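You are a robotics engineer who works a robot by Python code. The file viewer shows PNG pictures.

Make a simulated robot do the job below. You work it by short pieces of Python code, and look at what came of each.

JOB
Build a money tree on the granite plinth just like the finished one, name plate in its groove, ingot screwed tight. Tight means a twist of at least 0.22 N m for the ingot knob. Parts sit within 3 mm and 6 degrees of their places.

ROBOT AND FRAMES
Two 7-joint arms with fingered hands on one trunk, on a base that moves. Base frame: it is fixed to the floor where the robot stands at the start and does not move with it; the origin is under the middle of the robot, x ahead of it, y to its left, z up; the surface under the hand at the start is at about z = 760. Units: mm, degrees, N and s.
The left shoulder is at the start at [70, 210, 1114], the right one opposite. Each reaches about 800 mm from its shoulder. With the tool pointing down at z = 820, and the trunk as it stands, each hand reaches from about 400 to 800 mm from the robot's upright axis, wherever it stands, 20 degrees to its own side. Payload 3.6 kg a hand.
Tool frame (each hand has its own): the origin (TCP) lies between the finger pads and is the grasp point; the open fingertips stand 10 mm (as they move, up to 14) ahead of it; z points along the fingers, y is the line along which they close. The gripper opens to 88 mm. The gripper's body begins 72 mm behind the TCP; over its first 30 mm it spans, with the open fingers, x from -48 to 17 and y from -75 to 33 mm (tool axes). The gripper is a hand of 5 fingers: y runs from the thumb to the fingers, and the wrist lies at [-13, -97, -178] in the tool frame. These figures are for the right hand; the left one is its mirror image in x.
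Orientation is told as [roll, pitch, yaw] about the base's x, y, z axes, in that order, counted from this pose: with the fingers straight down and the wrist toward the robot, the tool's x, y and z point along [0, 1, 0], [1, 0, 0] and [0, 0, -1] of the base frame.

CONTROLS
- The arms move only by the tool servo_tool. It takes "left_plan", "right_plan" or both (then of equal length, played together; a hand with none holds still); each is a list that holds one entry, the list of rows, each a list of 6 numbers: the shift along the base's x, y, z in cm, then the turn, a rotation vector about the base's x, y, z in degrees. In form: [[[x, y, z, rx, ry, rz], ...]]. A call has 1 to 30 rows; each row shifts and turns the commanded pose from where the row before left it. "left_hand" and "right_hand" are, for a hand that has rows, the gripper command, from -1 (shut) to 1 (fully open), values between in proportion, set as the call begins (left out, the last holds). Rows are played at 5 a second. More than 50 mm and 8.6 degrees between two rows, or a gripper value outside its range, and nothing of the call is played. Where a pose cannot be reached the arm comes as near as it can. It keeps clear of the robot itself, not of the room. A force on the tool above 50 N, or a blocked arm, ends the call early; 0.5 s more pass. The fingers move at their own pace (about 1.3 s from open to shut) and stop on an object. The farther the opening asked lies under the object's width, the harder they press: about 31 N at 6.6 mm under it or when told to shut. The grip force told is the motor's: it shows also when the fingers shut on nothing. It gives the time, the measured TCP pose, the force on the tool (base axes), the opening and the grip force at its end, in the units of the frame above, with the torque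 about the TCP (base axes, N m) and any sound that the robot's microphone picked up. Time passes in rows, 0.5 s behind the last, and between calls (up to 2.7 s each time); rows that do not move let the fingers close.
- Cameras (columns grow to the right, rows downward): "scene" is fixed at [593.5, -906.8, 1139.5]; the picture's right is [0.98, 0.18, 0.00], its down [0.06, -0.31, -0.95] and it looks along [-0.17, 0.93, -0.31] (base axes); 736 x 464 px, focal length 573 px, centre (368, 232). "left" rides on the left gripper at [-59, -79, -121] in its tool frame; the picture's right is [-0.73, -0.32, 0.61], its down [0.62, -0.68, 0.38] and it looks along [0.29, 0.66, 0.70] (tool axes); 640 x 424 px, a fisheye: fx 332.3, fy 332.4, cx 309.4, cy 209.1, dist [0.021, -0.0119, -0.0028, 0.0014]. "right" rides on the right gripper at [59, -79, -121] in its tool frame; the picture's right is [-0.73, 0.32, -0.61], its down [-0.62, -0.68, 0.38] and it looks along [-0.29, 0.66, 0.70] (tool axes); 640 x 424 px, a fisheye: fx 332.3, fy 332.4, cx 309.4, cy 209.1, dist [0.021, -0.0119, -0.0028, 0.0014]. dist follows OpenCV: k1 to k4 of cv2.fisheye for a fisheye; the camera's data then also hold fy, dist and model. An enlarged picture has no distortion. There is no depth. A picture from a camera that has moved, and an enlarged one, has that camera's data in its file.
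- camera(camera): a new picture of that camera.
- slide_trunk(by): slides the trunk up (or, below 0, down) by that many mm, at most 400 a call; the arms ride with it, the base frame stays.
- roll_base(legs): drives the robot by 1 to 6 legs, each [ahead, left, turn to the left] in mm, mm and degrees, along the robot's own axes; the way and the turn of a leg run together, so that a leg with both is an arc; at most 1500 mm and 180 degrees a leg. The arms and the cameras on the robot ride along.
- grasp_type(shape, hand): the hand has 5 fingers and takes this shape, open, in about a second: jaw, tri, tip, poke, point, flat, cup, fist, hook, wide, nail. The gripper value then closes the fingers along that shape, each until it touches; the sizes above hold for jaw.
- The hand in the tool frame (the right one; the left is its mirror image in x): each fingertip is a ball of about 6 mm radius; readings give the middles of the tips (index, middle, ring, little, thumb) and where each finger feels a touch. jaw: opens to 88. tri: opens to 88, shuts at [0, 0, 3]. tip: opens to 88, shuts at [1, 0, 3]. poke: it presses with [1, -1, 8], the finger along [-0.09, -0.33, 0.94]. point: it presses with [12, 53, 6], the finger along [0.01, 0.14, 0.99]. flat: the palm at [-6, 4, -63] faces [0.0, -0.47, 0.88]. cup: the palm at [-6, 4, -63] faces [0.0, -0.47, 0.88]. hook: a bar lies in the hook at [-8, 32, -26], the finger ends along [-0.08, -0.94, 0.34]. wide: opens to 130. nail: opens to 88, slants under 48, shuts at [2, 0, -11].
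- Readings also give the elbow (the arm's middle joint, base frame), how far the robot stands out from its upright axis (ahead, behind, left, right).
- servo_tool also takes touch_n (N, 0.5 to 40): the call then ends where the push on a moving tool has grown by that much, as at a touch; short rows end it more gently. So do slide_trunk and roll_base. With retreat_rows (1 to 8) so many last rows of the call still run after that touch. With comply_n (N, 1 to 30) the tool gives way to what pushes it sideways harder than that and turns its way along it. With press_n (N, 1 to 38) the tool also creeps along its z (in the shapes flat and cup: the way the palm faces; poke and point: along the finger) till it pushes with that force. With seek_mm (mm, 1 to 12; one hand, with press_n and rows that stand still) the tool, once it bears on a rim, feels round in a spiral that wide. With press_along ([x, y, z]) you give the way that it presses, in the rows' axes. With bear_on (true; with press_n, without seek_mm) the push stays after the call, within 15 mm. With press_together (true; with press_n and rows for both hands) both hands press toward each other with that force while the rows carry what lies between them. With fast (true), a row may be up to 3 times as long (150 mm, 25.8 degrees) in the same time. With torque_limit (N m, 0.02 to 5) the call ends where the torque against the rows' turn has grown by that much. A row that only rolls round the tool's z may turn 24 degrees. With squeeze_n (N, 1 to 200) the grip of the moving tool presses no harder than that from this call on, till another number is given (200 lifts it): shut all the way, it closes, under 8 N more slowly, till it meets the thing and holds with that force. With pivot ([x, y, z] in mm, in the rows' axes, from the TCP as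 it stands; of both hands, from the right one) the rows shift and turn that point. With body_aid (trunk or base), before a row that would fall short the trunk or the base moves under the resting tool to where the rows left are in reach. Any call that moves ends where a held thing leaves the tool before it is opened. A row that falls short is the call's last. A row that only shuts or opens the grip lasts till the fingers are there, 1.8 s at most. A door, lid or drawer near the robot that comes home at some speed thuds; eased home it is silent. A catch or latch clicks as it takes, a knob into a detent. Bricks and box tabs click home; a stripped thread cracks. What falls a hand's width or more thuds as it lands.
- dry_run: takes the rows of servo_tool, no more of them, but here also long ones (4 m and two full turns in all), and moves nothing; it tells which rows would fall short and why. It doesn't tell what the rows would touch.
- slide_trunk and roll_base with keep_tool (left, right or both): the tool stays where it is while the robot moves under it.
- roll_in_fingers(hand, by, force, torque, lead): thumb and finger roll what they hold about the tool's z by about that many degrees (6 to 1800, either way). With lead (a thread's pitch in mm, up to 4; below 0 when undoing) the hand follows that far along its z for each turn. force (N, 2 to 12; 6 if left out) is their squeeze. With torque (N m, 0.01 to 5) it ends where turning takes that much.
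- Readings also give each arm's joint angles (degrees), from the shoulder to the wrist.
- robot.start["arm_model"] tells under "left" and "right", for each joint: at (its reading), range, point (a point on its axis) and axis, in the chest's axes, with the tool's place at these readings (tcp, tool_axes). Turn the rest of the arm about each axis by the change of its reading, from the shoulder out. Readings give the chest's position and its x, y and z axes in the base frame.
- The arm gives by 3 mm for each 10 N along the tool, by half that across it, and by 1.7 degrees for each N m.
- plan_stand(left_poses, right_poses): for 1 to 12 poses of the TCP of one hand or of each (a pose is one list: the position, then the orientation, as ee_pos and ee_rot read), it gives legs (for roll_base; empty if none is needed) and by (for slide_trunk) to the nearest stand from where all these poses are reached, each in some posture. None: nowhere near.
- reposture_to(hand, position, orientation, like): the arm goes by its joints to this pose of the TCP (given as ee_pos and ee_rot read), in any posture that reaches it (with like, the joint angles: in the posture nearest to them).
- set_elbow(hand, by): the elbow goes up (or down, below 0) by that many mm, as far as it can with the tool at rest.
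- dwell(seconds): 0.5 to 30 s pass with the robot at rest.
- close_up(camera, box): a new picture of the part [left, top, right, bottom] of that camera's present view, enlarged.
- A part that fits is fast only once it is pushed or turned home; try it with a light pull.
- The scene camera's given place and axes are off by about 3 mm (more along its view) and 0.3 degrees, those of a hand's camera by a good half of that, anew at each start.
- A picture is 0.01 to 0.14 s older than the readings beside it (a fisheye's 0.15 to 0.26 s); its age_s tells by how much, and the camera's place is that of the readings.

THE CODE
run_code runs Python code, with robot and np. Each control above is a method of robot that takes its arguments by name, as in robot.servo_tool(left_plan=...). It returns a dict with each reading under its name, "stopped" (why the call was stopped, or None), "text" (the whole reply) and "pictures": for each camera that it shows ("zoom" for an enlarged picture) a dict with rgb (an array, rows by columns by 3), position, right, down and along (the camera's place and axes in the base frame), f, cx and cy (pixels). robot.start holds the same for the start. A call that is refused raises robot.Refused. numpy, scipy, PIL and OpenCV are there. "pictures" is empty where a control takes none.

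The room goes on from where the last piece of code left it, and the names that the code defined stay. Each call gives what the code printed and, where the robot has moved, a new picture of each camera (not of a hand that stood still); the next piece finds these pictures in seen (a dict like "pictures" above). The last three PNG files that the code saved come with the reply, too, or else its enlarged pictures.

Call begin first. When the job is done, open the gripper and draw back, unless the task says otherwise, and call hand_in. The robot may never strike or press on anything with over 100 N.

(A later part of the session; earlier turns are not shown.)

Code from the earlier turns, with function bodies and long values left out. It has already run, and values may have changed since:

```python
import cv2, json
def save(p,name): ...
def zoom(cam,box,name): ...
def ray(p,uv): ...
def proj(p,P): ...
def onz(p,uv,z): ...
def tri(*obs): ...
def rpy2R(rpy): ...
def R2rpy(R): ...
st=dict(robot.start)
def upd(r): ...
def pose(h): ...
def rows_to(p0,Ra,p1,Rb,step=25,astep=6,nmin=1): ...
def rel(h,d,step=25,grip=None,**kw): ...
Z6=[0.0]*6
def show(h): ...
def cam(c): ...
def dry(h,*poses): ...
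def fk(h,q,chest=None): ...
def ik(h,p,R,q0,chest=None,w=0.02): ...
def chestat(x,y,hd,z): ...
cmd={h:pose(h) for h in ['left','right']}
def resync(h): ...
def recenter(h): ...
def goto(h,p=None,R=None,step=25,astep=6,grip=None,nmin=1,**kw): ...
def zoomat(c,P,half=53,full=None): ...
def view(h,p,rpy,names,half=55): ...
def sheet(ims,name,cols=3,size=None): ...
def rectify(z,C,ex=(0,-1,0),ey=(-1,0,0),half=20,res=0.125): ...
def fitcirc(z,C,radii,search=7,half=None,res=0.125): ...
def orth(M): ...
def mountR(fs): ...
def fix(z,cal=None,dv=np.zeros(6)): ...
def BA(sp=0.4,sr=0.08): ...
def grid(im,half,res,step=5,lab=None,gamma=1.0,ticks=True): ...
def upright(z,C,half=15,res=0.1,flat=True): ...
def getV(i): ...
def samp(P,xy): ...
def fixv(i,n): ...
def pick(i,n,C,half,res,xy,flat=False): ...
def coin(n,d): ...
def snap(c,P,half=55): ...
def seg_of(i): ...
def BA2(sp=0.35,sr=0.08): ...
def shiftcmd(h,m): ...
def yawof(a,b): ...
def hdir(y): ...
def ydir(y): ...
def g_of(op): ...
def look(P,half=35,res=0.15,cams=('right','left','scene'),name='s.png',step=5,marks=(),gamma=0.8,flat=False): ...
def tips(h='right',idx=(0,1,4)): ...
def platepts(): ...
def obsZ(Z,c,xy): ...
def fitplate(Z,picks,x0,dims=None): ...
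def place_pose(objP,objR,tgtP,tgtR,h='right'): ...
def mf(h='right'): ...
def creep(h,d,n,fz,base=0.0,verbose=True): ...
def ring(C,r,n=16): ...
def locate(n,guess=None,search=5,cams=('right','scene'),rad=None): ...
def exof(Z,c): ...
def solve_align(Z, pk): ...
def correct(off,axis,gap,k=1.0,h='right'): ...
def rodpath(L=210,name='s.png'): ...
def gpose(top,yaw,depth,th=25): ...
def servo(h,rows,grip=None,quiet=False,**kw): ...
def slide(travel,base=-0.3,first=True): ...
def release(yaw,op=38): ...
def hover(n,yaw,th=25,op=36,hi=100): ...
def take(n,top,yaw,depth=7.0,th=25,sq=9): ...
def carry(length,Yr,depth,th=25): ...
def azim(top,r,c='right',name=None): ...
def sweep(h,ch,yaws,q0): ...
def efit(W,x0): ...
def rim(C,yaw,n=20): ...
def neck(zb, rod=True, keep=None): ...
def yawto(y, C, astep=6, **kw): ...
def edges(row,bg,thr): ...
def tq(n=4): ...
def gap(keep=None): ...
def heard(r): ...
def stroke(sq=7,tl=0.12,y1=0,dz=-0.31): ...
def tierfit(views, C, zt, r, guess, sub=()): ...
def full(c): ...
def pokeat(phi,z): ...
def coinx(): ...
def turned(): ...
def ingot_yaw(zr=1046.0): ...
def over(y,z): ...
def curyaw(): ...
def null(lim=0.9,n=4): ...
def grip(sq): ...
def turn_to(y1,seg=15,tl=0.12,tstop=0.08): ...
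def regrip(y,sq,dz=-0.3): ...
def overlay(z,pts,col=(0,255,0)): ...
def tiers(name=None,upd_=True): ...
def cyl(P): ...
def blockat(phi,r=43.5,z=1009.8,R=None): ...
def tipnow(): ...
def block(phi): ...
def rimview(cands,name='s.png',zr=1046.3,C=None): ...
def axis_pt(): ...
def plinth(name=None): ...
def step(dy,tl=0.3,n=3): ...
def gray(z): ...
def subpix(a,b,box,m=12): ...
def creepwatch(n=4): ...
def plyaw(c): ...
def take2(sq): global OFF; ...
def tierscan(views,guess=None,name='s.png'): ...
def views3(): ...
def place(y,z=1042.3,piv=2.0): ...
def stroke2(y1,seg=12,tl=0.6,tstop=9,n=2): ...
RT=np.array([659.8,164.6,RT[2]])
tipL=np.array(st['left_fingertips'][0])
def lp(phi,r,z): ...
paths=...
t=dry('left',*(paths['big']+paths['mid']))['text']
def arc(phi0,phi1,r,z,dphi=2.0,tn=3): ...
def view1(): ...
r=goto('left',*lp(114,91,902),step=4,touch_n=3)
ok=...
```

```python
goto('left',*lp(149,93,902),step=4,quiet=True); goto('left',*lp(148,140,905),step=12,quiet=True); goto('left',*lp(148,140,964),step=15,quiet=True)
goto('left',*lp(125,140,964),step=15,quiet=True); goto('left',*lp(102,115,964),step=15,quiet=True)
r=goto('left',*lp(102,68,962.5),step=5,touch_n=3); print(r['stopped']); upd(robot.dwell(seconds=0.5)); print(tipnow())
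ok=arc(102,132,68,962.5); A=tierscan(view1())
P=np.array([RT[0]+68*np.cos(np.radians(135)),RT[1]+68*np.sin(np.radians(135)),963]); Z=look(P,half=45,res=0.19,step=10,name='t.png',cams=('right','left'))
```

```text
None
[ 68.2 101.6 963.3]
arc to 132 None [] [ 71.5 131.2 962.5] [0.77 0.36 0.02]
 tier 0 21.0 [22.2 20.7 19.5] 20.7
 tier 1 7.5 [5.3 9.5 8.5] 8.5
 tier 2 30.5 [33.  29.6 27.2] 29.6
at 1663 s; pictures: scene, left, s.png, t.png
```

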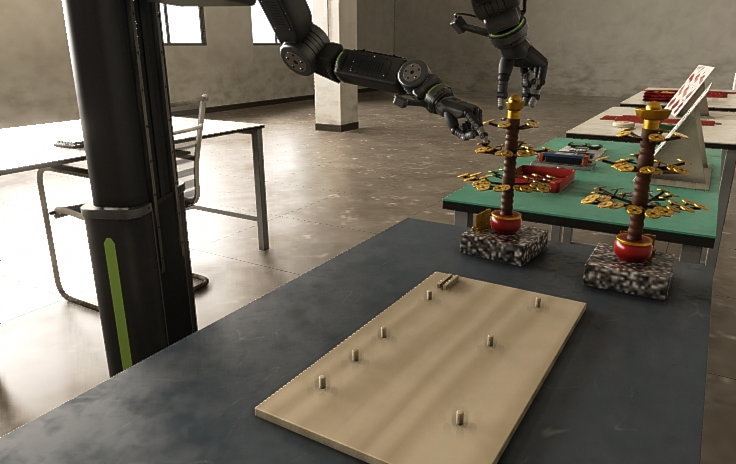

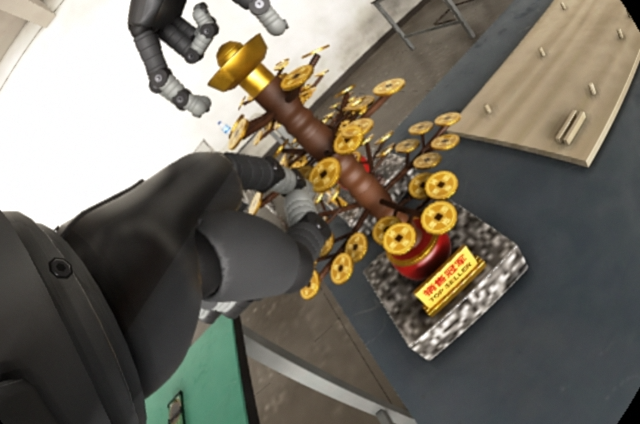

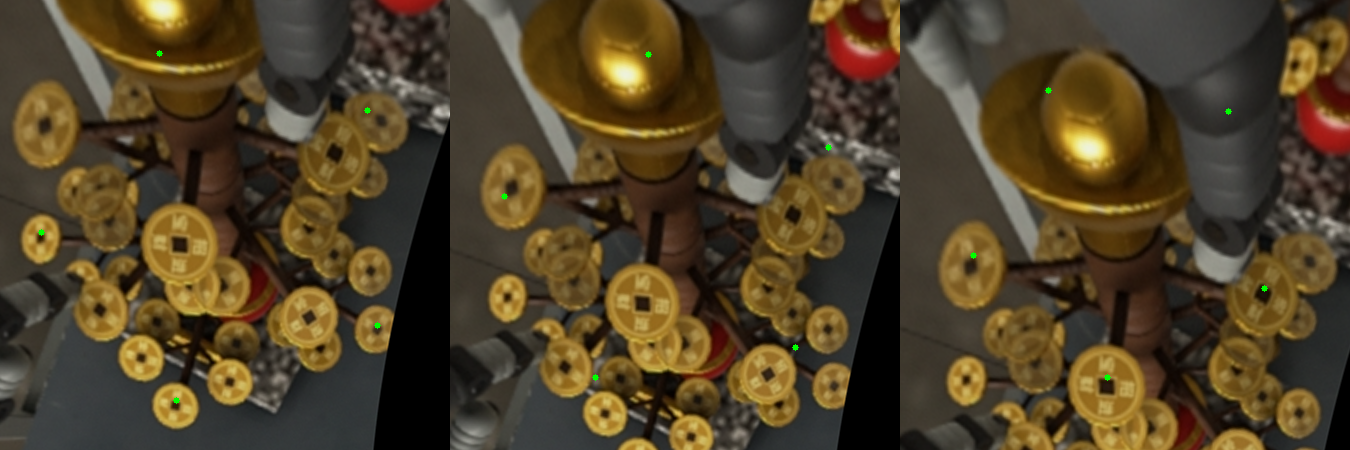

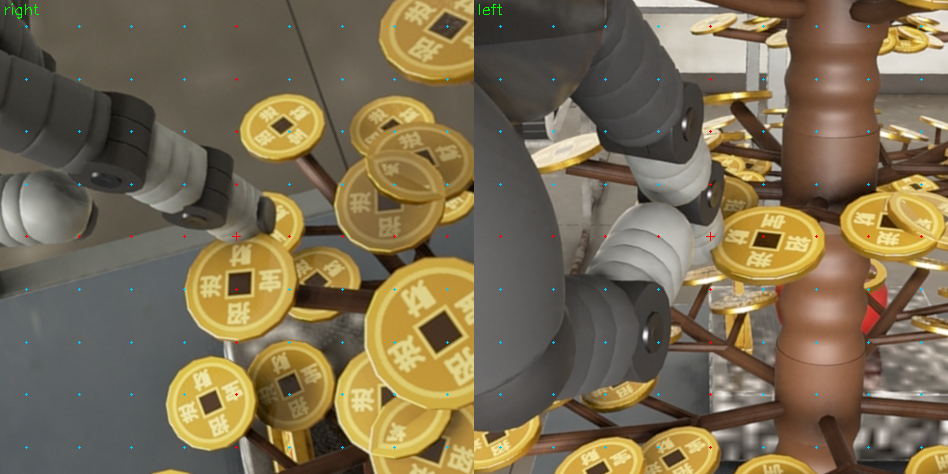

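```python
def tierget(views,guess,name='s.png'):
    out=[]; ims=[]
    for k,(zt,r) in enumerate([(910.3,87),(970.0,65),(1015.8,43.2)]):
        a,m=tierfit(views,RT,zt,r,guess[k]); a,m=tierfit(views,RT,zt,r,m); out.append(float(m)); print(' tier',k,a,round(float(m),1))
        res=(r+20)/225; im,P=rectify(views[0],[RT[0],RT[1],zt-6.4],half=r+20,res=res); o=im.copy(); c0=(len(o)-1)/2
        for j in range(5):
            b=np.radians(m+72*j); cv2.circle(o,(int(c0-r*np.sin(b)/res),int(c0-r*np.cos(b)/res)),3,(0,255,0),-1)
        ims.append(o)
    sheet(ims,name); return np.array(out)
ok=arc(132,154,67,962.5); A=tierget(view1(),[23.5,20,46]); plinth()
```

```text
arc to 154 None [] [ 66.7 153.3 964.5] [0.41 0.22 0.  ]
 tier 0 [29.1 27.7] 28.4
 tier 1 [19.7 20.8 19.4] 19.7
 tier 2 [49.6 46.4 45.8] 46.4
plinth shifts px (0.37 mm each; last is background): [(-10, -5), (-21, 2), (0, 6), (1, 1), (3, 1), (0, 0)]
at 1667 s; pictures: scene, left, s.png
```

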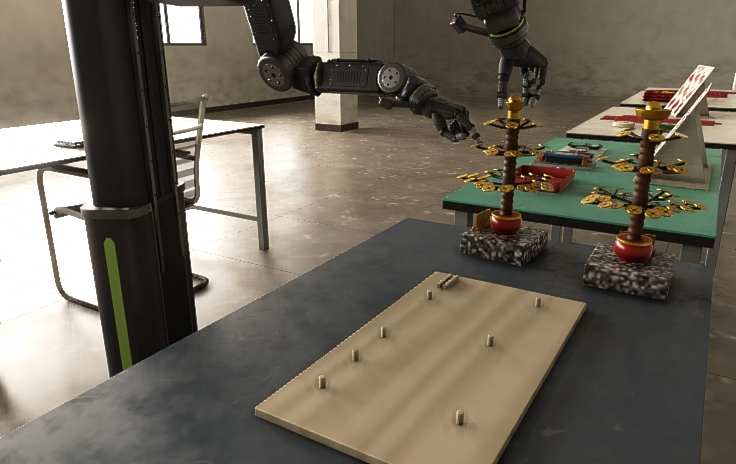

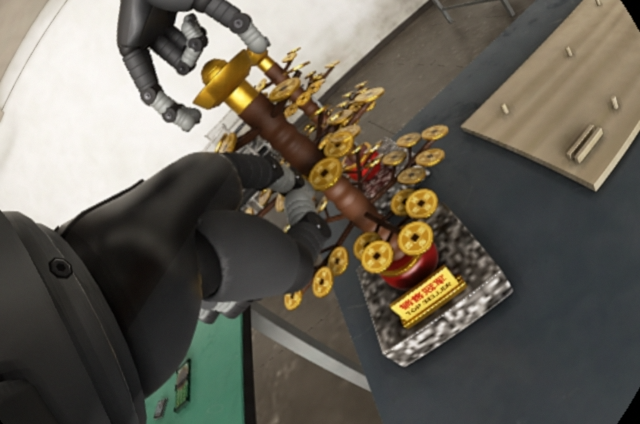

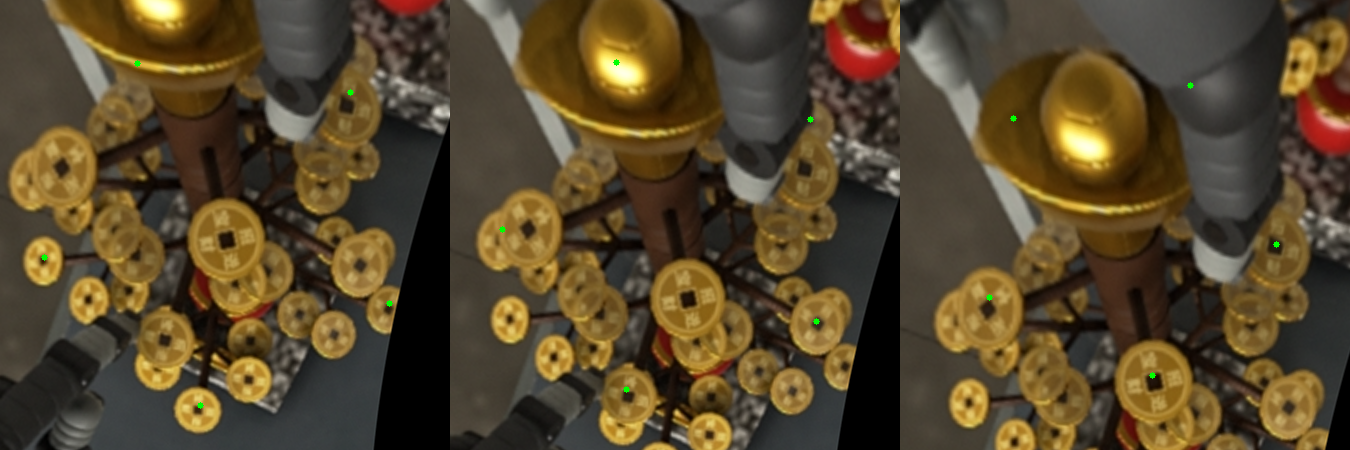

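```python
goto('left',*lp(149,69,963),step=4,quiet=True); goto('left',*lp(147,125,970),step=12,quiet=True); goto('left',*lp(140,125,1010),step=15,quiet=True)
goto('left',*lp(115,120,1010),step=15,quiet=True); goto('left',*lp(92,85,1009),step=12,quiet=True)
r=goto('left',*lp(90,43.5,1008.5),step=4,touch_n=3); print(r['stopped']); upd(robot.dwell(seconds=0.5)); print(tipnow())
ok=arc(90,119,43,1008.5,dphi=3); A=tierget(view1(),[30,26,68]); plinth()
```

```text
None
[  44.4   89.5 1009.6]
arc to 119 None [] [  44.   118.2 1009.3] [0.23 0.14 0.21]
 tier 0 [30.7 29.3] 30.0
 tier 1 [20.  28.9 26.4 25.7] 26.1
 tier 2 [68.5 66.4 63.6] 66.4
plinth shifts px (0.37 mm each; last is background): [(-10, -5), (-21, 2), (0, 6), (1, 1), (3, 1), (0, 0)]
at 1681 s; pictures: scene, left, s.png
```

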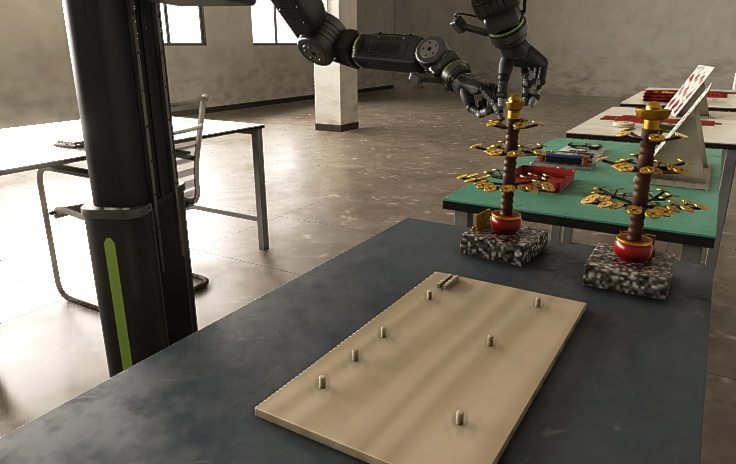

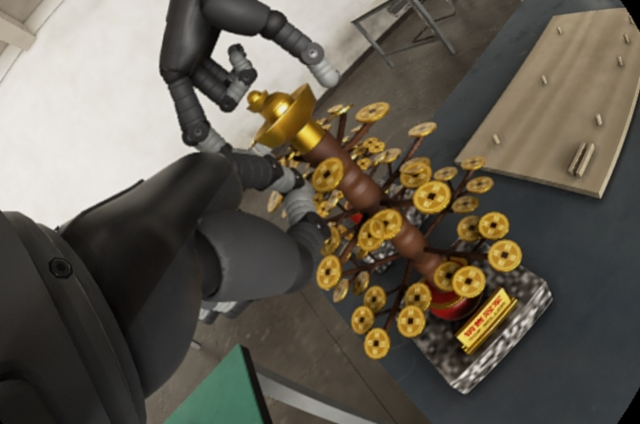

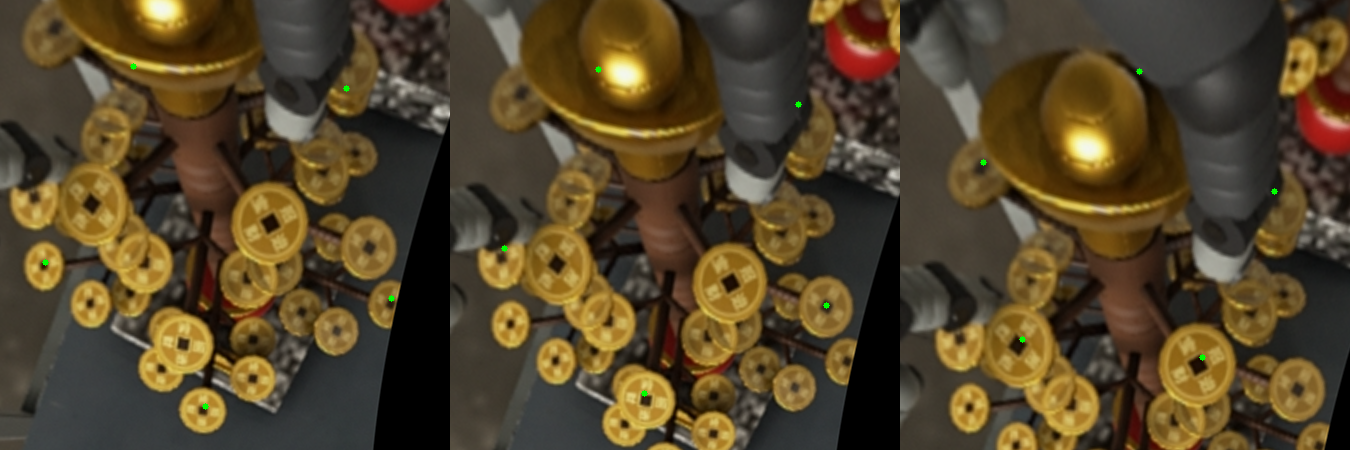

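```python
goto('left',*lp(111,45,1009),step=3,quiet=True); goto('left',*lp(112,140,1015),step=12,quiet=True); goto('left',*lp(125,145,903),step=15,quiet=True)
r=goto('left',*lp(125,91,902),step=5,touch_n=3); print(r['stopped'])
ok=arc(125,105.5,91,902); A=tierget(view1(),[23,21,62])
goto('left',*lp(111,93,902),step=4,quiet=True); goto('left',*lp(113,150,905),step=12,quiet=True); goto('left',*lp(115,170,1010),step=15,quiet=True)
A_p=tierget(views3(),A); plinth(); rimview([76,83,90],'t.png',zr=1044.5)
```

```text
None
arc to 105.5 None [] [ 91.1 104.9 902.8] [-0.84  0.19 -0.3 ]
 tier 0 [21.5 21. ] 21.3
 tier 1 [19.7 21.3 19.3 18.7] 19.5
 tier 2 [59.6 57.1] 58.4
 tier 0 [22.2 23.3 22.9 22.2 23.1 23.1 22.5] 22.9
 tier 1 [16.8 20.1 21.3 21.3 19.9 21.1 21.3 20.9 20.1] 20.9
 tier 2 [60.1 61.2 57.9 60.1 61.2 60.9 59.3 58.4] 60.1
plinth shifts px (0.37 mm each; last is background): [(-10, -5), (-21, 2), (0, 6), (1, 1), (3, 1), (0, 0)]
at 1704 s; pictures: scene, right, left, s.png, t.png
```

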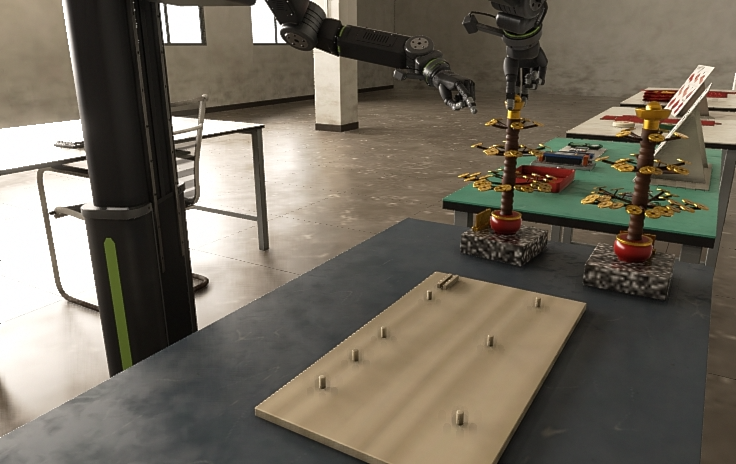

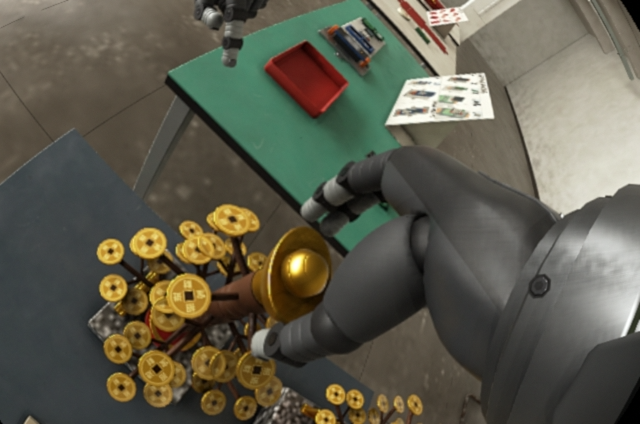

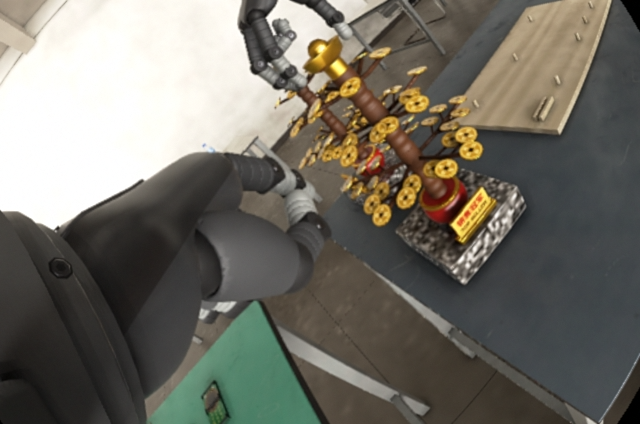

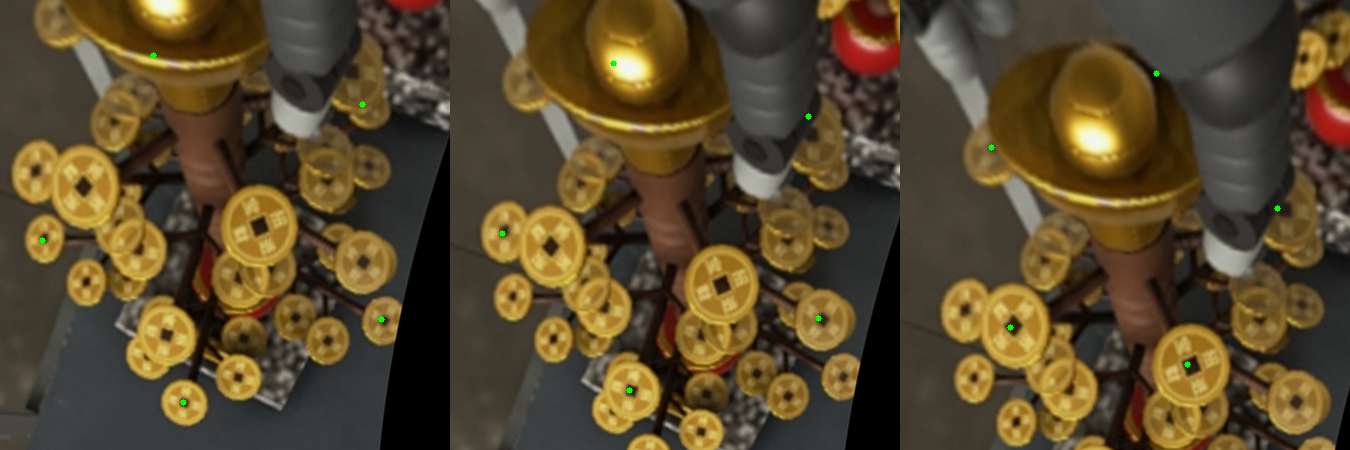

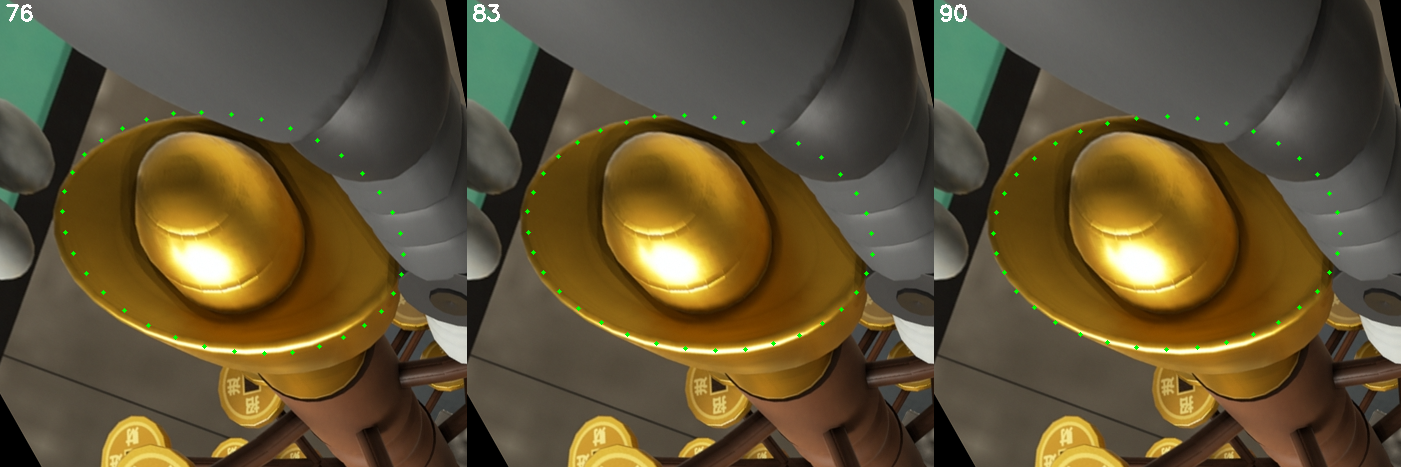

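```python
place(80,piv=2.5); take2(10)
ok=stroke2(-2); plinth()
yawto(curyaw()+3,axis_pt(),astep=2,quiet=True)
def letgo():
    r=servo('right',[Z6]*6,grip=g_of(64)); print('let go',heard(r),mf())
    resync('right'); cmd['right']=(cmd['right'][0],rpy2R([0,0,R2rpy(cmd['right'][1])[2]]))
letgo(); place(25); V=views3(); A_h=tierscan(V); rimview([-2,4,10],'t.png',zr=1044.5)
```

```text
right pos [660.6, 168.0, 1042.8] rot [0.4, -0.1, 80.0] F [-1.1, 0.7, 0.2] T [-0.01, 0.02, 0.01] open 65.4 gf 0.0 q [77.3, 6.9, -97.6, 57.2, 104.8, -42.6, -34.2] t 1710.3
tips [[6.9, 23.4], [-7.5, 22.2], [-0.3, -31.6]] OFF [-0.02 -3.98 -0.01] F [ 0.44  0.58 -0.16] 41.8 [660.4, 168.1, 1042.8]
 yaw 68.0 [661.5, 167.0, 1042.5] F [ 0.55 -0.08 -2.24] Ftool [-0.5  0.1  2.2] Tz 0.05 0.035 op 41.3 gf 9.7 [[8.0, 23.3], [-8.4, 21.2], [1.2, -31.3]] FL [ 0.2 -0.1  0.2]  
 yaw 56.0 [662.1, 167.1, 1041.4] F [-0.18 -0.49 -0.84] Ftool [-0.1 -0.5  0.8] Tz 0.10 0.085 op 41.4 gf 9.8 [[8.0, 23.3], [-8.4, 21.2], [-0.1, -31.3]] FL [0.1 0.1 0.2]  
 yaw 44.0 [662.6, 166.7, 1041.5] F [ 0.02 -0.79 -2.88] Ftool [-0.6 -0.6  2.9] Tz 0.09 0.080 op 38.8 gf 10.0 [[6.9, 24.0], [-7.2, 21.1], [0.0, -32.7]] FL [-0.  -0.  -0.1]  
 yaw 32.0 [662.6, 167.1, 1043.4] F [ 0.16 -0.39 -3.61] Ftool [-0.4 -0.1  3.6] Tz 0.09 0.110 op 38.4 gf 9.6 [[6.9, 24.0], [-7.2, 21.1], [0.5, -32.4]] FL [0.  0.4 0.1]  
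 yaw 20.0 [663.1, 164.9, 1042.2] F [-0.12 -0.44 -2.78] Ftool [-0.4 -0.3  2.8] Tz 0.14 0.120 op 38.4 gf 9.7 [[6.9, 24.0], [-7.2, 21.1], [0.0, -33.0]] FL [0.1 0.  0.2]  
 yaw 8.0 [663.9, 163.5, 1042.3] F [-1.59 -1.74 -2.64] Ftool [-1.5 -1.8  2.6] Tz 0.12 0.140 op 39.3 gf 9.8 [[6.9, 24.0], [-6.8, 21.0], [1.0, -32.6]] FL [-0.2 -0.1 -0.3]  
 yaw -2.0 [662.0, 163.0, 1043.0] F [-2.42  0.83 -3.39] Ftool [ 0.7 -2.5  3.4] Tz 0.15 0.135 op 37.8 gf 10.1 [[6.9, 24.0], [-7.7, 20.8], [1.0, -32.0]] FL [-0.2  0.1 -0.2]  
plinth shifts px (0.37 mm each; last is background): [(-10, -5), (-21, 2), (0, 6), (1, 1), (3, 1), (0, 0)]
let go [] [ 0.03 -0.17 -1.12]
right pos [661.7, 165.6, 1043.1] rot [0.2, 0.0, 24.7] F [-0.5, 0.8, 0.0] T [0.0, 0.02, 0.0] open 65.2 gf 0.1 q [85.5, 5.0, -111.0, 75.3, 53.1, -49.5, 71.5] t 1744.2
 tier 0 17.0 [17.2 17.5 17.  16.8 17.1 17.6 17.7 16.6] 17.2
 tier 1 7.5 [8.4 7.6 7.7 8.  7.9 8.5 7.2] 7.9
 tier 2 46.0 [47.6 46.2 46.7 46.7 48.  46.4 44.1] 46.7
at 1749 s; pictures: scene, s.png, t.png
```

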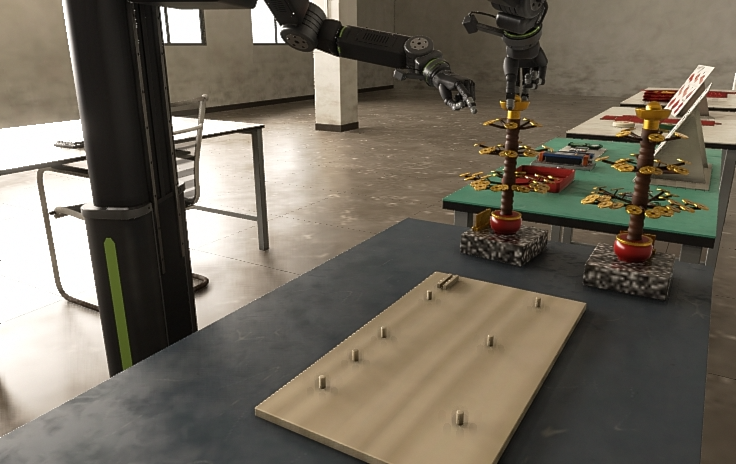

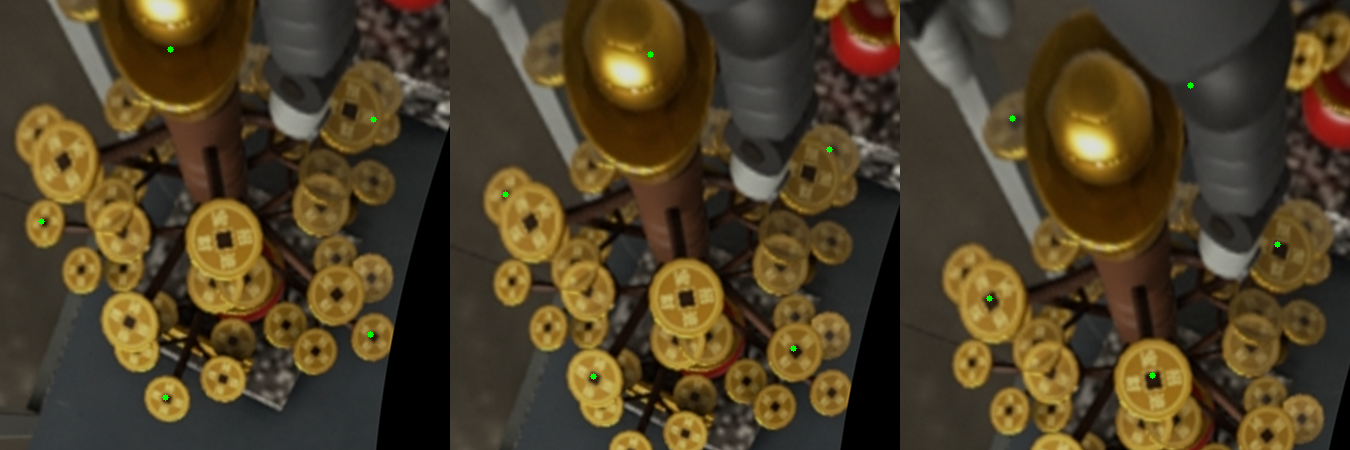

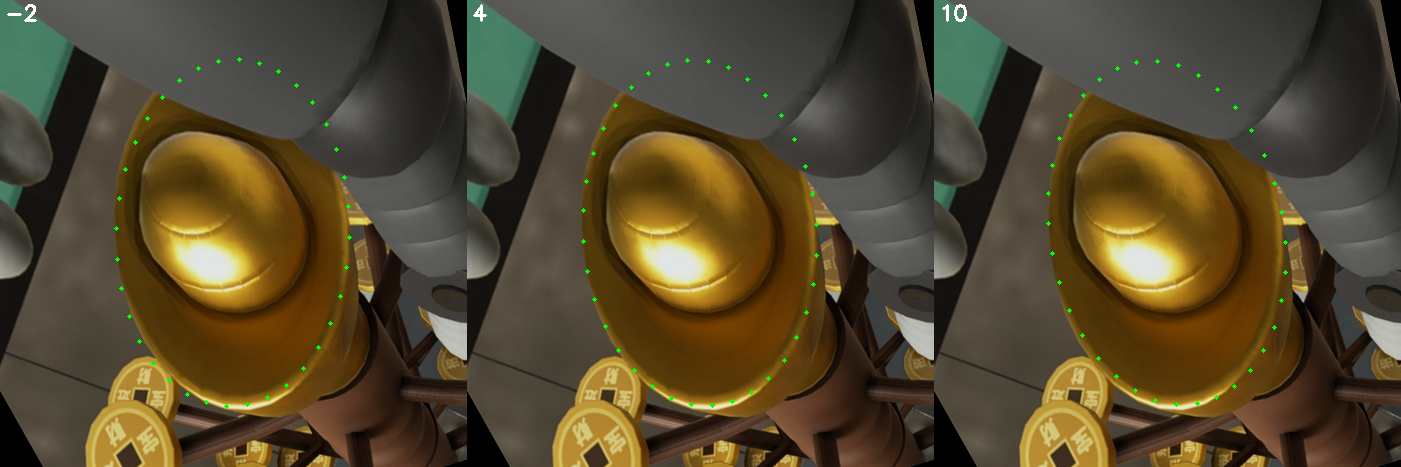

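```python
place(93,piv=2.5); take2(14)
ok=stroke2(45,n=2); plinth(); A=tierget(view1(),[8,-12,26])
ok=ok and stroke2(0,n=2); plinth()
print(st['right_joint angles'])
```

```text
right pos [659.4, 167.4, 1042.8] rot [0.4, -0.1, 92.7] F [-0.5, -0.1, 0.1] T [0.0, -0.03, 0.0] open 65.2 gf 0.1 q [74.6, 2.9, -89.9, 47.1, 109.6, -54.2, -55.2] t 1752.4
tips [[8.2, 15.0], [-6.6, 14.6], [-0.4, -23.2]] OFF [ 0.73 -3.43  0.  ] F [ 0.11  0.85 -0.03] 23.4 [660.4, 167.3, 1042.1]
 yaw 81.0 [661.0, 167.0, 1041.9] F [ 1.14  2.31 -1.71] Ftool [-0.8  2.5  1.7] Tz 0.14 0.100 op 22.3 gf 14.6 [[8.2, 15.0], [-7.1, 15.6], [0.2, -22.7]] FL [-0.3 -0.3 -0. ]  
 yaw 69.0 [661.0, 167.2, 1041.4] F [ 0.61 -0.24 -0.55] Ftool [-0.7 -0.   0.5] Tz 0.18 0.115 op 22.3 gf 13.8 [[8.0, 13.5], [-6.8, 15.5], [-0.5, -24.4]] FL [ 0.5  0.2 -0.1]  
 yaw 57.0 [662.8, 166.6, 1041.6] F [ 1.32 -0.64 -2.17] Ftool [-1.5  0.2  2.2] Tz 0.15 0.160 op 22.2 gf 13.4 [[8.0, 13.5], [-6.8, 15.5], [-0.5, -24.4]] FL [-0.2 -0.2  0.1]  
 yaw 45.0 [663.1, 165.2, 1041.1] F [-1.82 -1.7  -3.05] Ftool [ 0.1 -2.5  3.1] Tz 0.21 0.200 op 22.0 gf 13.9 [[8.0, 13.5], [-6.8, 15.5], [1.6, -24.7]] FL [ 0.2 -0.2 -0.1]  
plinth shifts px (0.37 mm each; last is background): [(-10, -5), (-21, 2), (0, 6), (1, 1), (3, 1), (0, 0)]
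 tier 0 [9.2 9.  9. ] 9.0
 tier 1 [-9.5 -9.7 -9.7] -9.7
 tier 2 [28.7 28.3 27.1] 28.3
 yaw 33.0 [662.9, 165.8, 1042.1] F [-0.35  0.02 -2.07] Ftool [ 0.2 -0.3  2.1] Tz 0.22 0.185 op 22.0 gf 14.3 [[6.5, 15.0], [-6.8, 16.2], [-1.4, -24.3]] FL [0.1 0.4 0.2]  
 yaw 21.0 [663.0, 164.0, 1041.9] F [ 1.29 -1.08 -0.28] Ftool [-1.5  0.8  0.3] Tz 0.25 0.195 op 21.9 gf 14.1 [[6.5, 15.0], [-6.8, 16.2], [0.3, -24.2]] FL [ 0.2 -0.   0. ]  
 yaw 9.0 [662.8, 163.0, 1041.4] F [ 1.14 -1.17 -0.43] Ftool [-1.3  0.9  0.4] Tz 0.23 0.190 op 21.9 gf 14.2 [[6.5, 15.0], [-6.8, 16.2], [0.3, -24.2]] FL [-0.4 -0.2 -0. ]  
 yaw -0.0 [662.8, 162.4, 1041.3] F [ 0.58 -1.57 -1.8 ] Ftool [-1.6  0.6  1.8] Tz 0.25 0.195 op 21.7 gf 13.7 [[6.5, 15.0], [-8.2, 15.1], [0.3, -24.2]] FL [ 0.3 -0.1  0.4]  
plinth shifts px (0.37 mm each; last is background): [(-10, -5), (-21, 2), (0, 6), (1, 1), (3, 1), (0, 0)]
[84.6, -1.1, -111.6, 71.1, 51.3, -64.8, 94.2]
at 1783 s; pictures: scene, right, s.png
```

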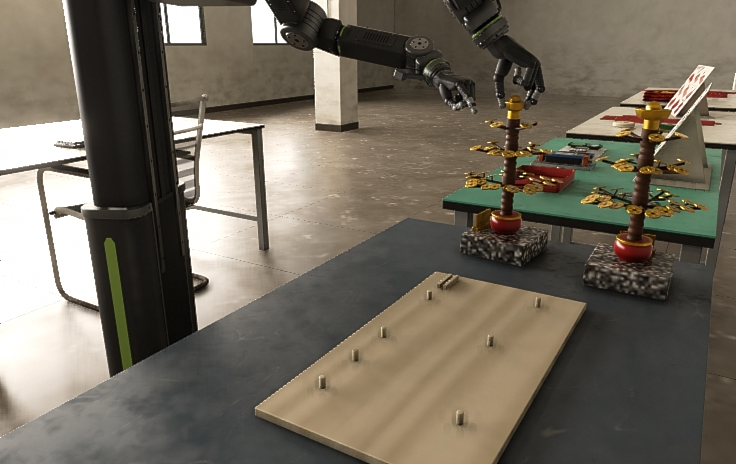

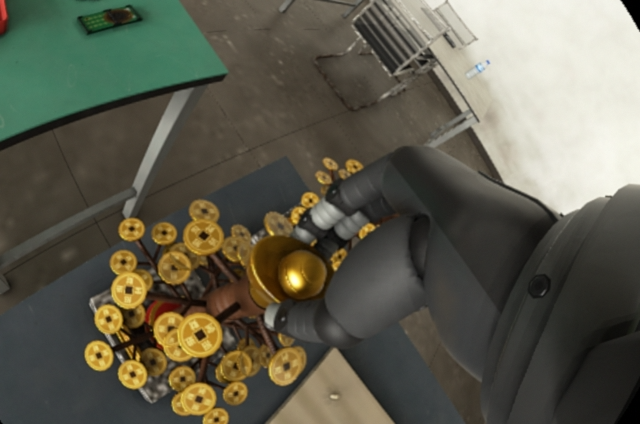

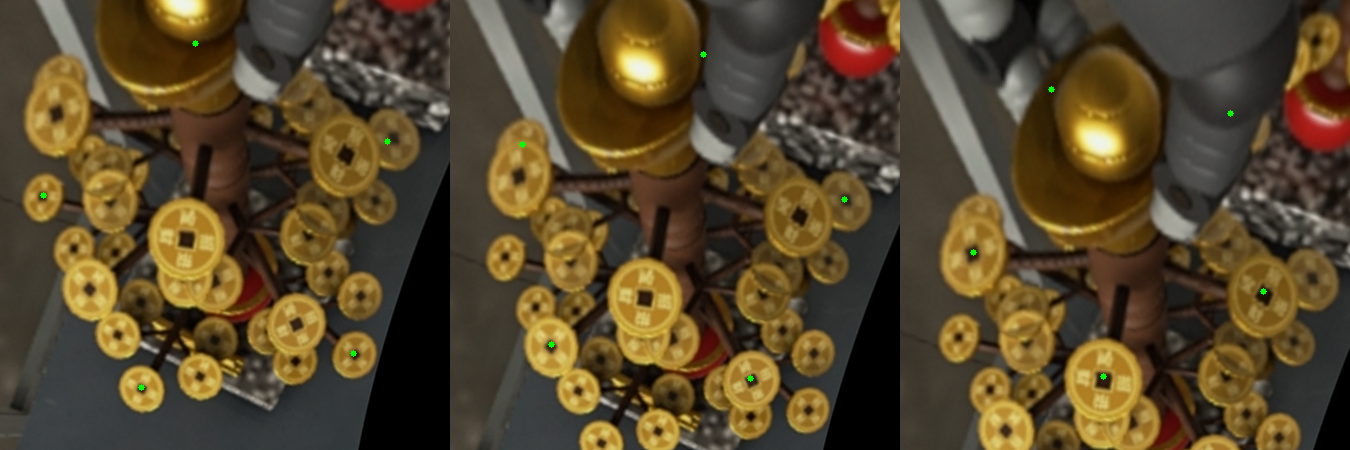

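```python
A=tierget(view1(),[-3,-35,2])
for i in range(5):
    t=step(3,n=4); 
    if np.hypot(*mf()[:2])>2: null(1.2,2)
    if t>0.29: break
plinth(); A=tierget(view1(),A+np.array([-2,-5,-5])); print(st['right_joint angles']); y=curyaw(); rimview([-96,-90,-84],'t.png',zr=1044.5)
```

```text
tier 0 [1.7 2.2] 2.0
 tier 1 [-33.9] -33.9
 tier 2 [11.4 11.6  9.7] 11.4
 yaw -3.0 [662.8, 162.0, 1041.3] F [ 0.44 -1.19 -2.29] Ftool [-1.2  0.5  2.3] Tz 0.25 0.167 op 21.5 gf 13.5 [[6.5, 15.0], [-7.6, 14.8], [0.3, -24.2]] FL [ 0.2 -0.2  0.1]  
 yaw -6.0 [664.0, 162.4, 1042.9] F [-1.5  -1.52 -2.52] Ftool [-1.7 -1.4  2.5] Tz 0.17 0.145 op 21.3 gf 13.9 [[6.5, 13.7], [-7.6, 14.8], [-0.8, -24.2]] FL [0.3 0.4 0. ]  
 yaw -9.0 [663.8, 162.6, 1042.7] F [ 0.95  0.26 -1.69] Ftool [0.4 0.9 1.7] Tz 0.27 0.290 op 21.6 gf 13.9 [[8.3, 14.1], [-8.0, 14.8], [-1.5, -24.6]] FL [ 0.1  0.  -0. ]  
 yaw -12.0 [664.0, 162.3, 1042.5] F [ 1.24 -0.17 -1.81] Ftool [0.1 1.2 1.8] Tz 0.32 0.333 op 21.8 gf 13.9 [[8.6, 14.2], [-8.5, 14.8], [-2.2, -23.7]] FL [ 0.1 -0.1 -0.1]  
plinth shifts px (0.37 mm each; last is background): [(-10, -5), (-22, 2), (0, 6), (1, 1), (3, 1), (0, 0)]
 tier 0 [-2.2 -1.5 -0.7] -1.5
 tier 1 [-33.2 -32.8 -31.5 -39.1] -33.0
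 tier 2 [3.4 4.9 5.8] 4.9
[77.0, -2.7, -100.1, 66.7, 43.4, -77.7, 96.9]
at 1797 s; pictures: scene, right, s.png, t.png
```

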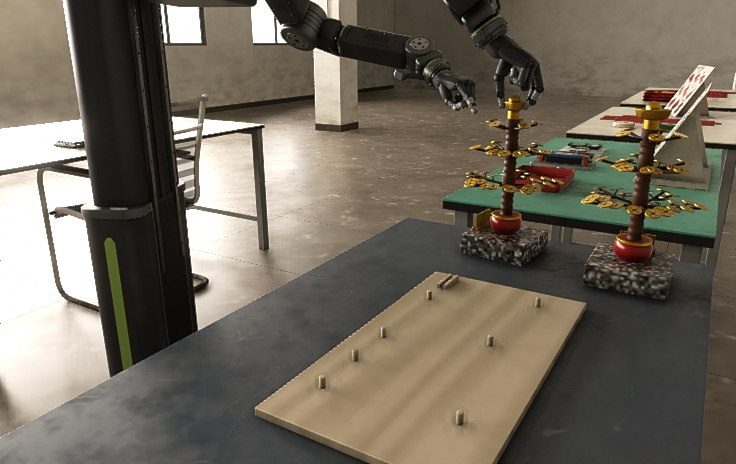

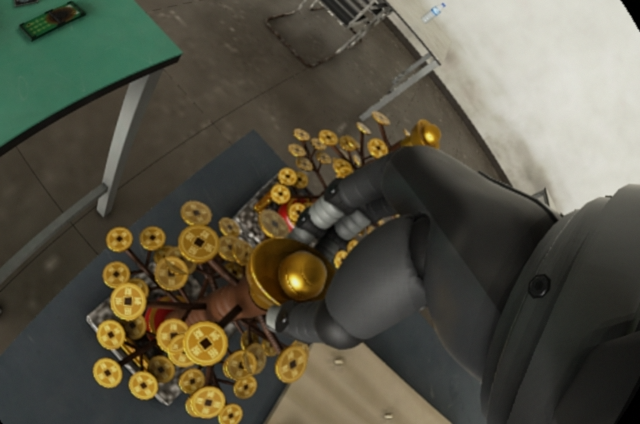

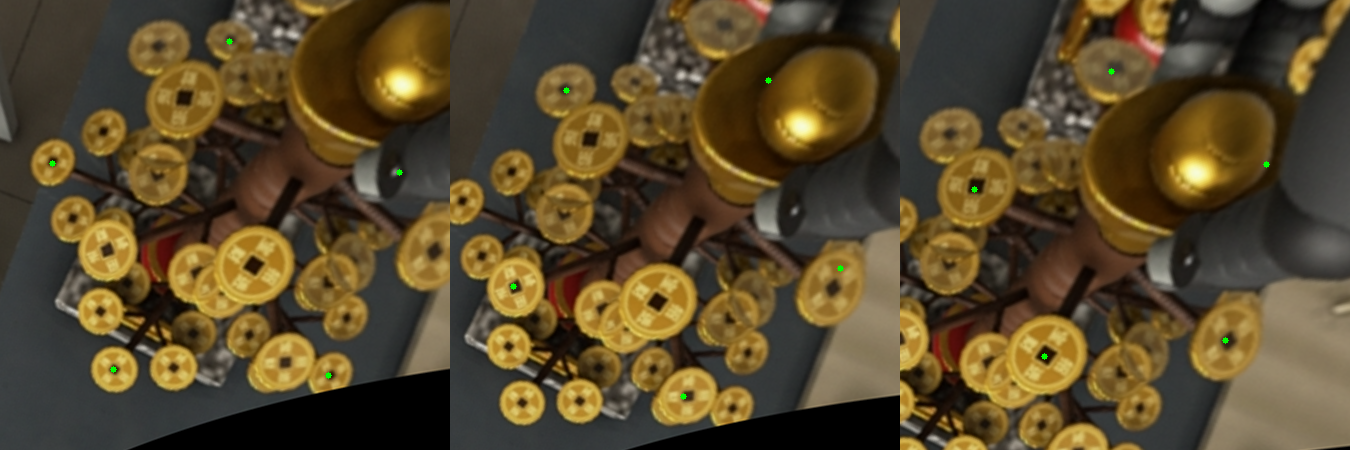

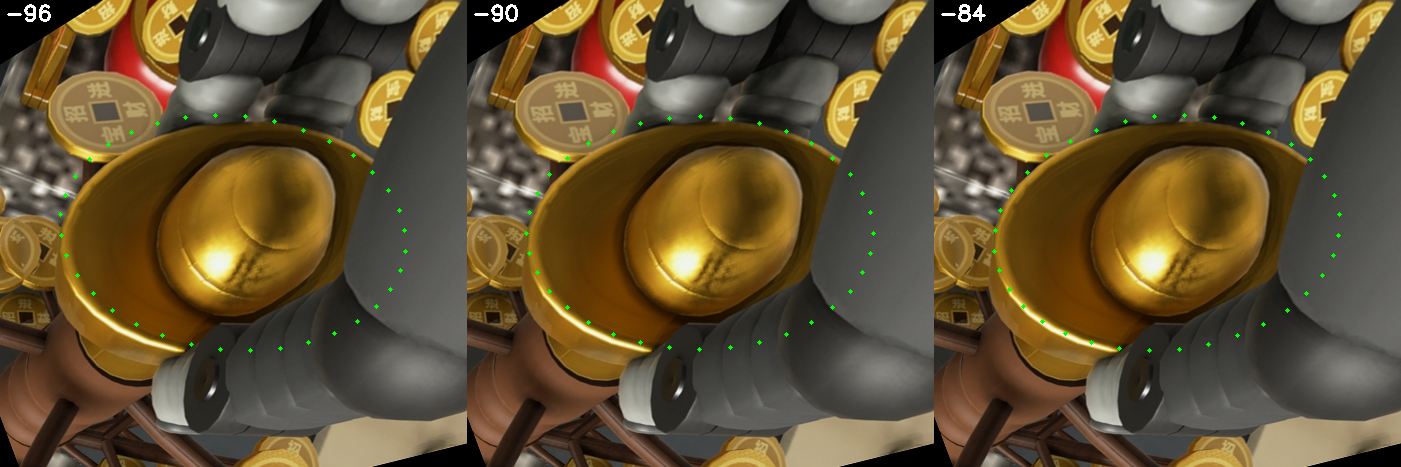

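```python
A_t2=A.copy()
for i in range(8):
    t=step(-4,tl=0.6,n=2)
    if np.hypot(*mf()[:2])>2: null(1.2,2)
ok=stroke2(100); plinth()
yawto(curyaw()-3,axis_pt(),astep=2,quiet=True); letgo(); place(75); A_m2=tierget(views3(),[17,8,47]); rimview([-2,4,10],'t.png',zr=1044.5)
```

```text
yaw -8.0 [663.9, 162.2, 1042.5] F [ 0.82 -3.24 -1.59] Ftool [-3.1  1.2  1.6] Tz 0.26 0.260 op 21.9 gf 14.4 [[8.2, 14.7], [-8.5, 14.8], [0.9, -23.6]] FL [ 0.1 -0.1  0. ]  
 yaw -4.0 [662.4, 161.4, 1041.5] F [ 1.02 -0.83 -1.87] Ftool [-0.8  1.1  1.9] Tz 0.10 0.080 op 22.3 gf 14.0 [[8.4, 14.7], [-5.9, 15.3], [2.6, -24.7]] FL [-0.4  0.2 -0.2]  
 yaw -0.0 [662.3, 161.8, 1041.5] F [ 0.84 -0.46 -2.35] Ftool [-0.5  0.8  2.4] Tz -0.07 -0.050 op 22.7 gf 14.7 [[7.6, 15.4], [-5.9, 15.3], [1.8, -24.3]] FL [-0.3 -0.1 -0.4]  
 yaw 4.0 [662.9, 161.2, 1041.4] F [ 1.13  0.75 -2.  ] Ftool [0.7 1.2 2. ] Tz -0.21 -0.180 op 22.4 gf 14.0 [[8.0, 14.8], [-6.4, 15.6], [1.8, -24.3]] FL [-0.1  0.4  0.1]  
 yaw 8.0 [663.0, 160.9, 1041.5] F [ 1.45 -2.53 -1.44] Ftool [-2.7  1.1  1.4] Tz -0.18 -0.135 op 22.2 gf 14.6 [[8.0, 14.8], [-6.0, 14.5], [-1.1, -23.3]] FL [-0.2 -0.1 -0.2]  
 yaw 12.0 [663.6, 160.9, 1040.8] F [ 0.55 -0.65 -0.2 ] Ftool [-0.7  0.4  0.2] Tz -0.03 -0.030 op 21.9 gf 14.0 [[6.7, 16.6], [-6.5, 14.3], [0.9, -23.0]] FL [ 0.1  0.  -0. ]  
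 yaw 16.0 [663.8, 161.5, 1040.7] F [ 1.13 -0.64 -0.08] Ftool [-0.9  0.9  0.1] Tz -0.11 -0.125 op 21.5 gf 14.2 [[6.7, 16.6], [-7.2, 14.0], [0.9, -23.2]] FL [ 0.4 -0.3  0.2]  
 yaw 20.0 [663.3, 161.9, 1041.5] F [ 1.05  0.73 -1.84] Ftool [0.3 1.2 1.8] Tz -0.24 -0.160 op 21.5 gf 13.8 [[6.7, 16.6], [-7.2, 14.0], [0.0, -22.6]] FL [ 0.   0.  -0.1]  
 yaw 32.0 [664.7, 162.9, 1043.7] F [ 0.44  1.75 -2.6 ] Ftool [1.2 1.3 2.6] Tz -0.18 -0.170 op 21.4 gf 13.6 [[6.7, 16.6], [-7.2, 14.0], [-1.0, -24.1]] FL [ 0.1 -0.1 -0. ]  
 yaw 44.0 [663.6, 163.2, 1041.9] F [ 2.12  2.76 -2.34] Ftool [0.5 3.4 2.3] Tz -0.22 -0.150 op 21.7 gf 14.3 [[6.7, 16.6], [-7.1, 14.7], [-0.4, -23.2]] FL [ 0.  -0.6  0.1]  
 yaw 56.0 [665.2, 164.2, 1041.2] F [ 3.59  1.71 -2.27] Ftool [-2.   3.4  2.3] Tz -0.17 -0.145 op 22.5 gf 14.4 [[6.7, 16.6], [-6.7, 14.5], [1.3, -23.2]] FL [ 0.2  0.5 -0. ]  
 yaw 68.0 [664.1, 165.9, 1041.7] F [ 2.4   1.73 -1.44] Ftool [-1.6  2.5  1.4] Tz -0.17 -0.155 op 21.8 gf 13.5 [[6.7, 16.6], [-6.7, 14.5], [0.4, -22.6]] FL [ 0.   0.2 -0.1]  
 yaw 80.0 [664.5, 166.8, 1042.1] F [-1.6   0.91 -2.16] Ftool [1.7 0.6 2.2] Tz -0.12 -0.110 op 21.7 gf 13.8 [[6.7, 16.6], [-6.7, 14.5], [0.5, -23.7]] FL [-0.4 -0.  -0. ]  
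 yaw 92.0 [662.9, 168.3, 1043.0] F [-1.16  2.11 -2.22] Ftool [1.1 2.1 2.2] Tz -0.16 -0.110 op 21.7 gf 14.5 [[6.7, 16.6], [-6.7, 14.5], [0.5, -23.7]] FL [-0.2 -0.2 -0.1]  
 yaw 100.0 [664.3, 168.8, 1040.9] F [ 0.66  0.49 -1.38] Ftool [-0.7  0.4  1.4] Tz -0.12 -0.105 op 21.3 gf 14.0 [[7.4, 15.5], [-6.7, 14.5], [-0.3, -23.2]] FL [-0.  -0.2  0.2]  
plinth shifts px (0.37 mm each; last is background): [(-10, -5), (-20, 2), (-1, 5), (1, 0), (2, 1), (0, 0)]
let go [] [ 0.12  0.06 -0.86]
right pos [660.5, 165.5, 1042.7] rot [0.3, -0.2, 75.0] F [0.1, -0.6, 0.3] T [0.02, -0.02, 0.0] open 62.6 gf 0.1 q [75.3, 8.5, -94.1, 60.9, 94.8, -42.4, -23.7] t 1856.5
 tier 0 [20.  18.7 18.1 19.2 19.3 19.2 19.7 19.5] 19.3
 tier 1 [18.5 13.8 12.  10.9 12.8 12.6 12.2 12.9 12.4] 12.6
 tier 2 [51.8 48.4 51.4 50.2 52.2 50.5 49.6] 50.5
at 1864 s; pictures: scene, right, s.png, t.png
```

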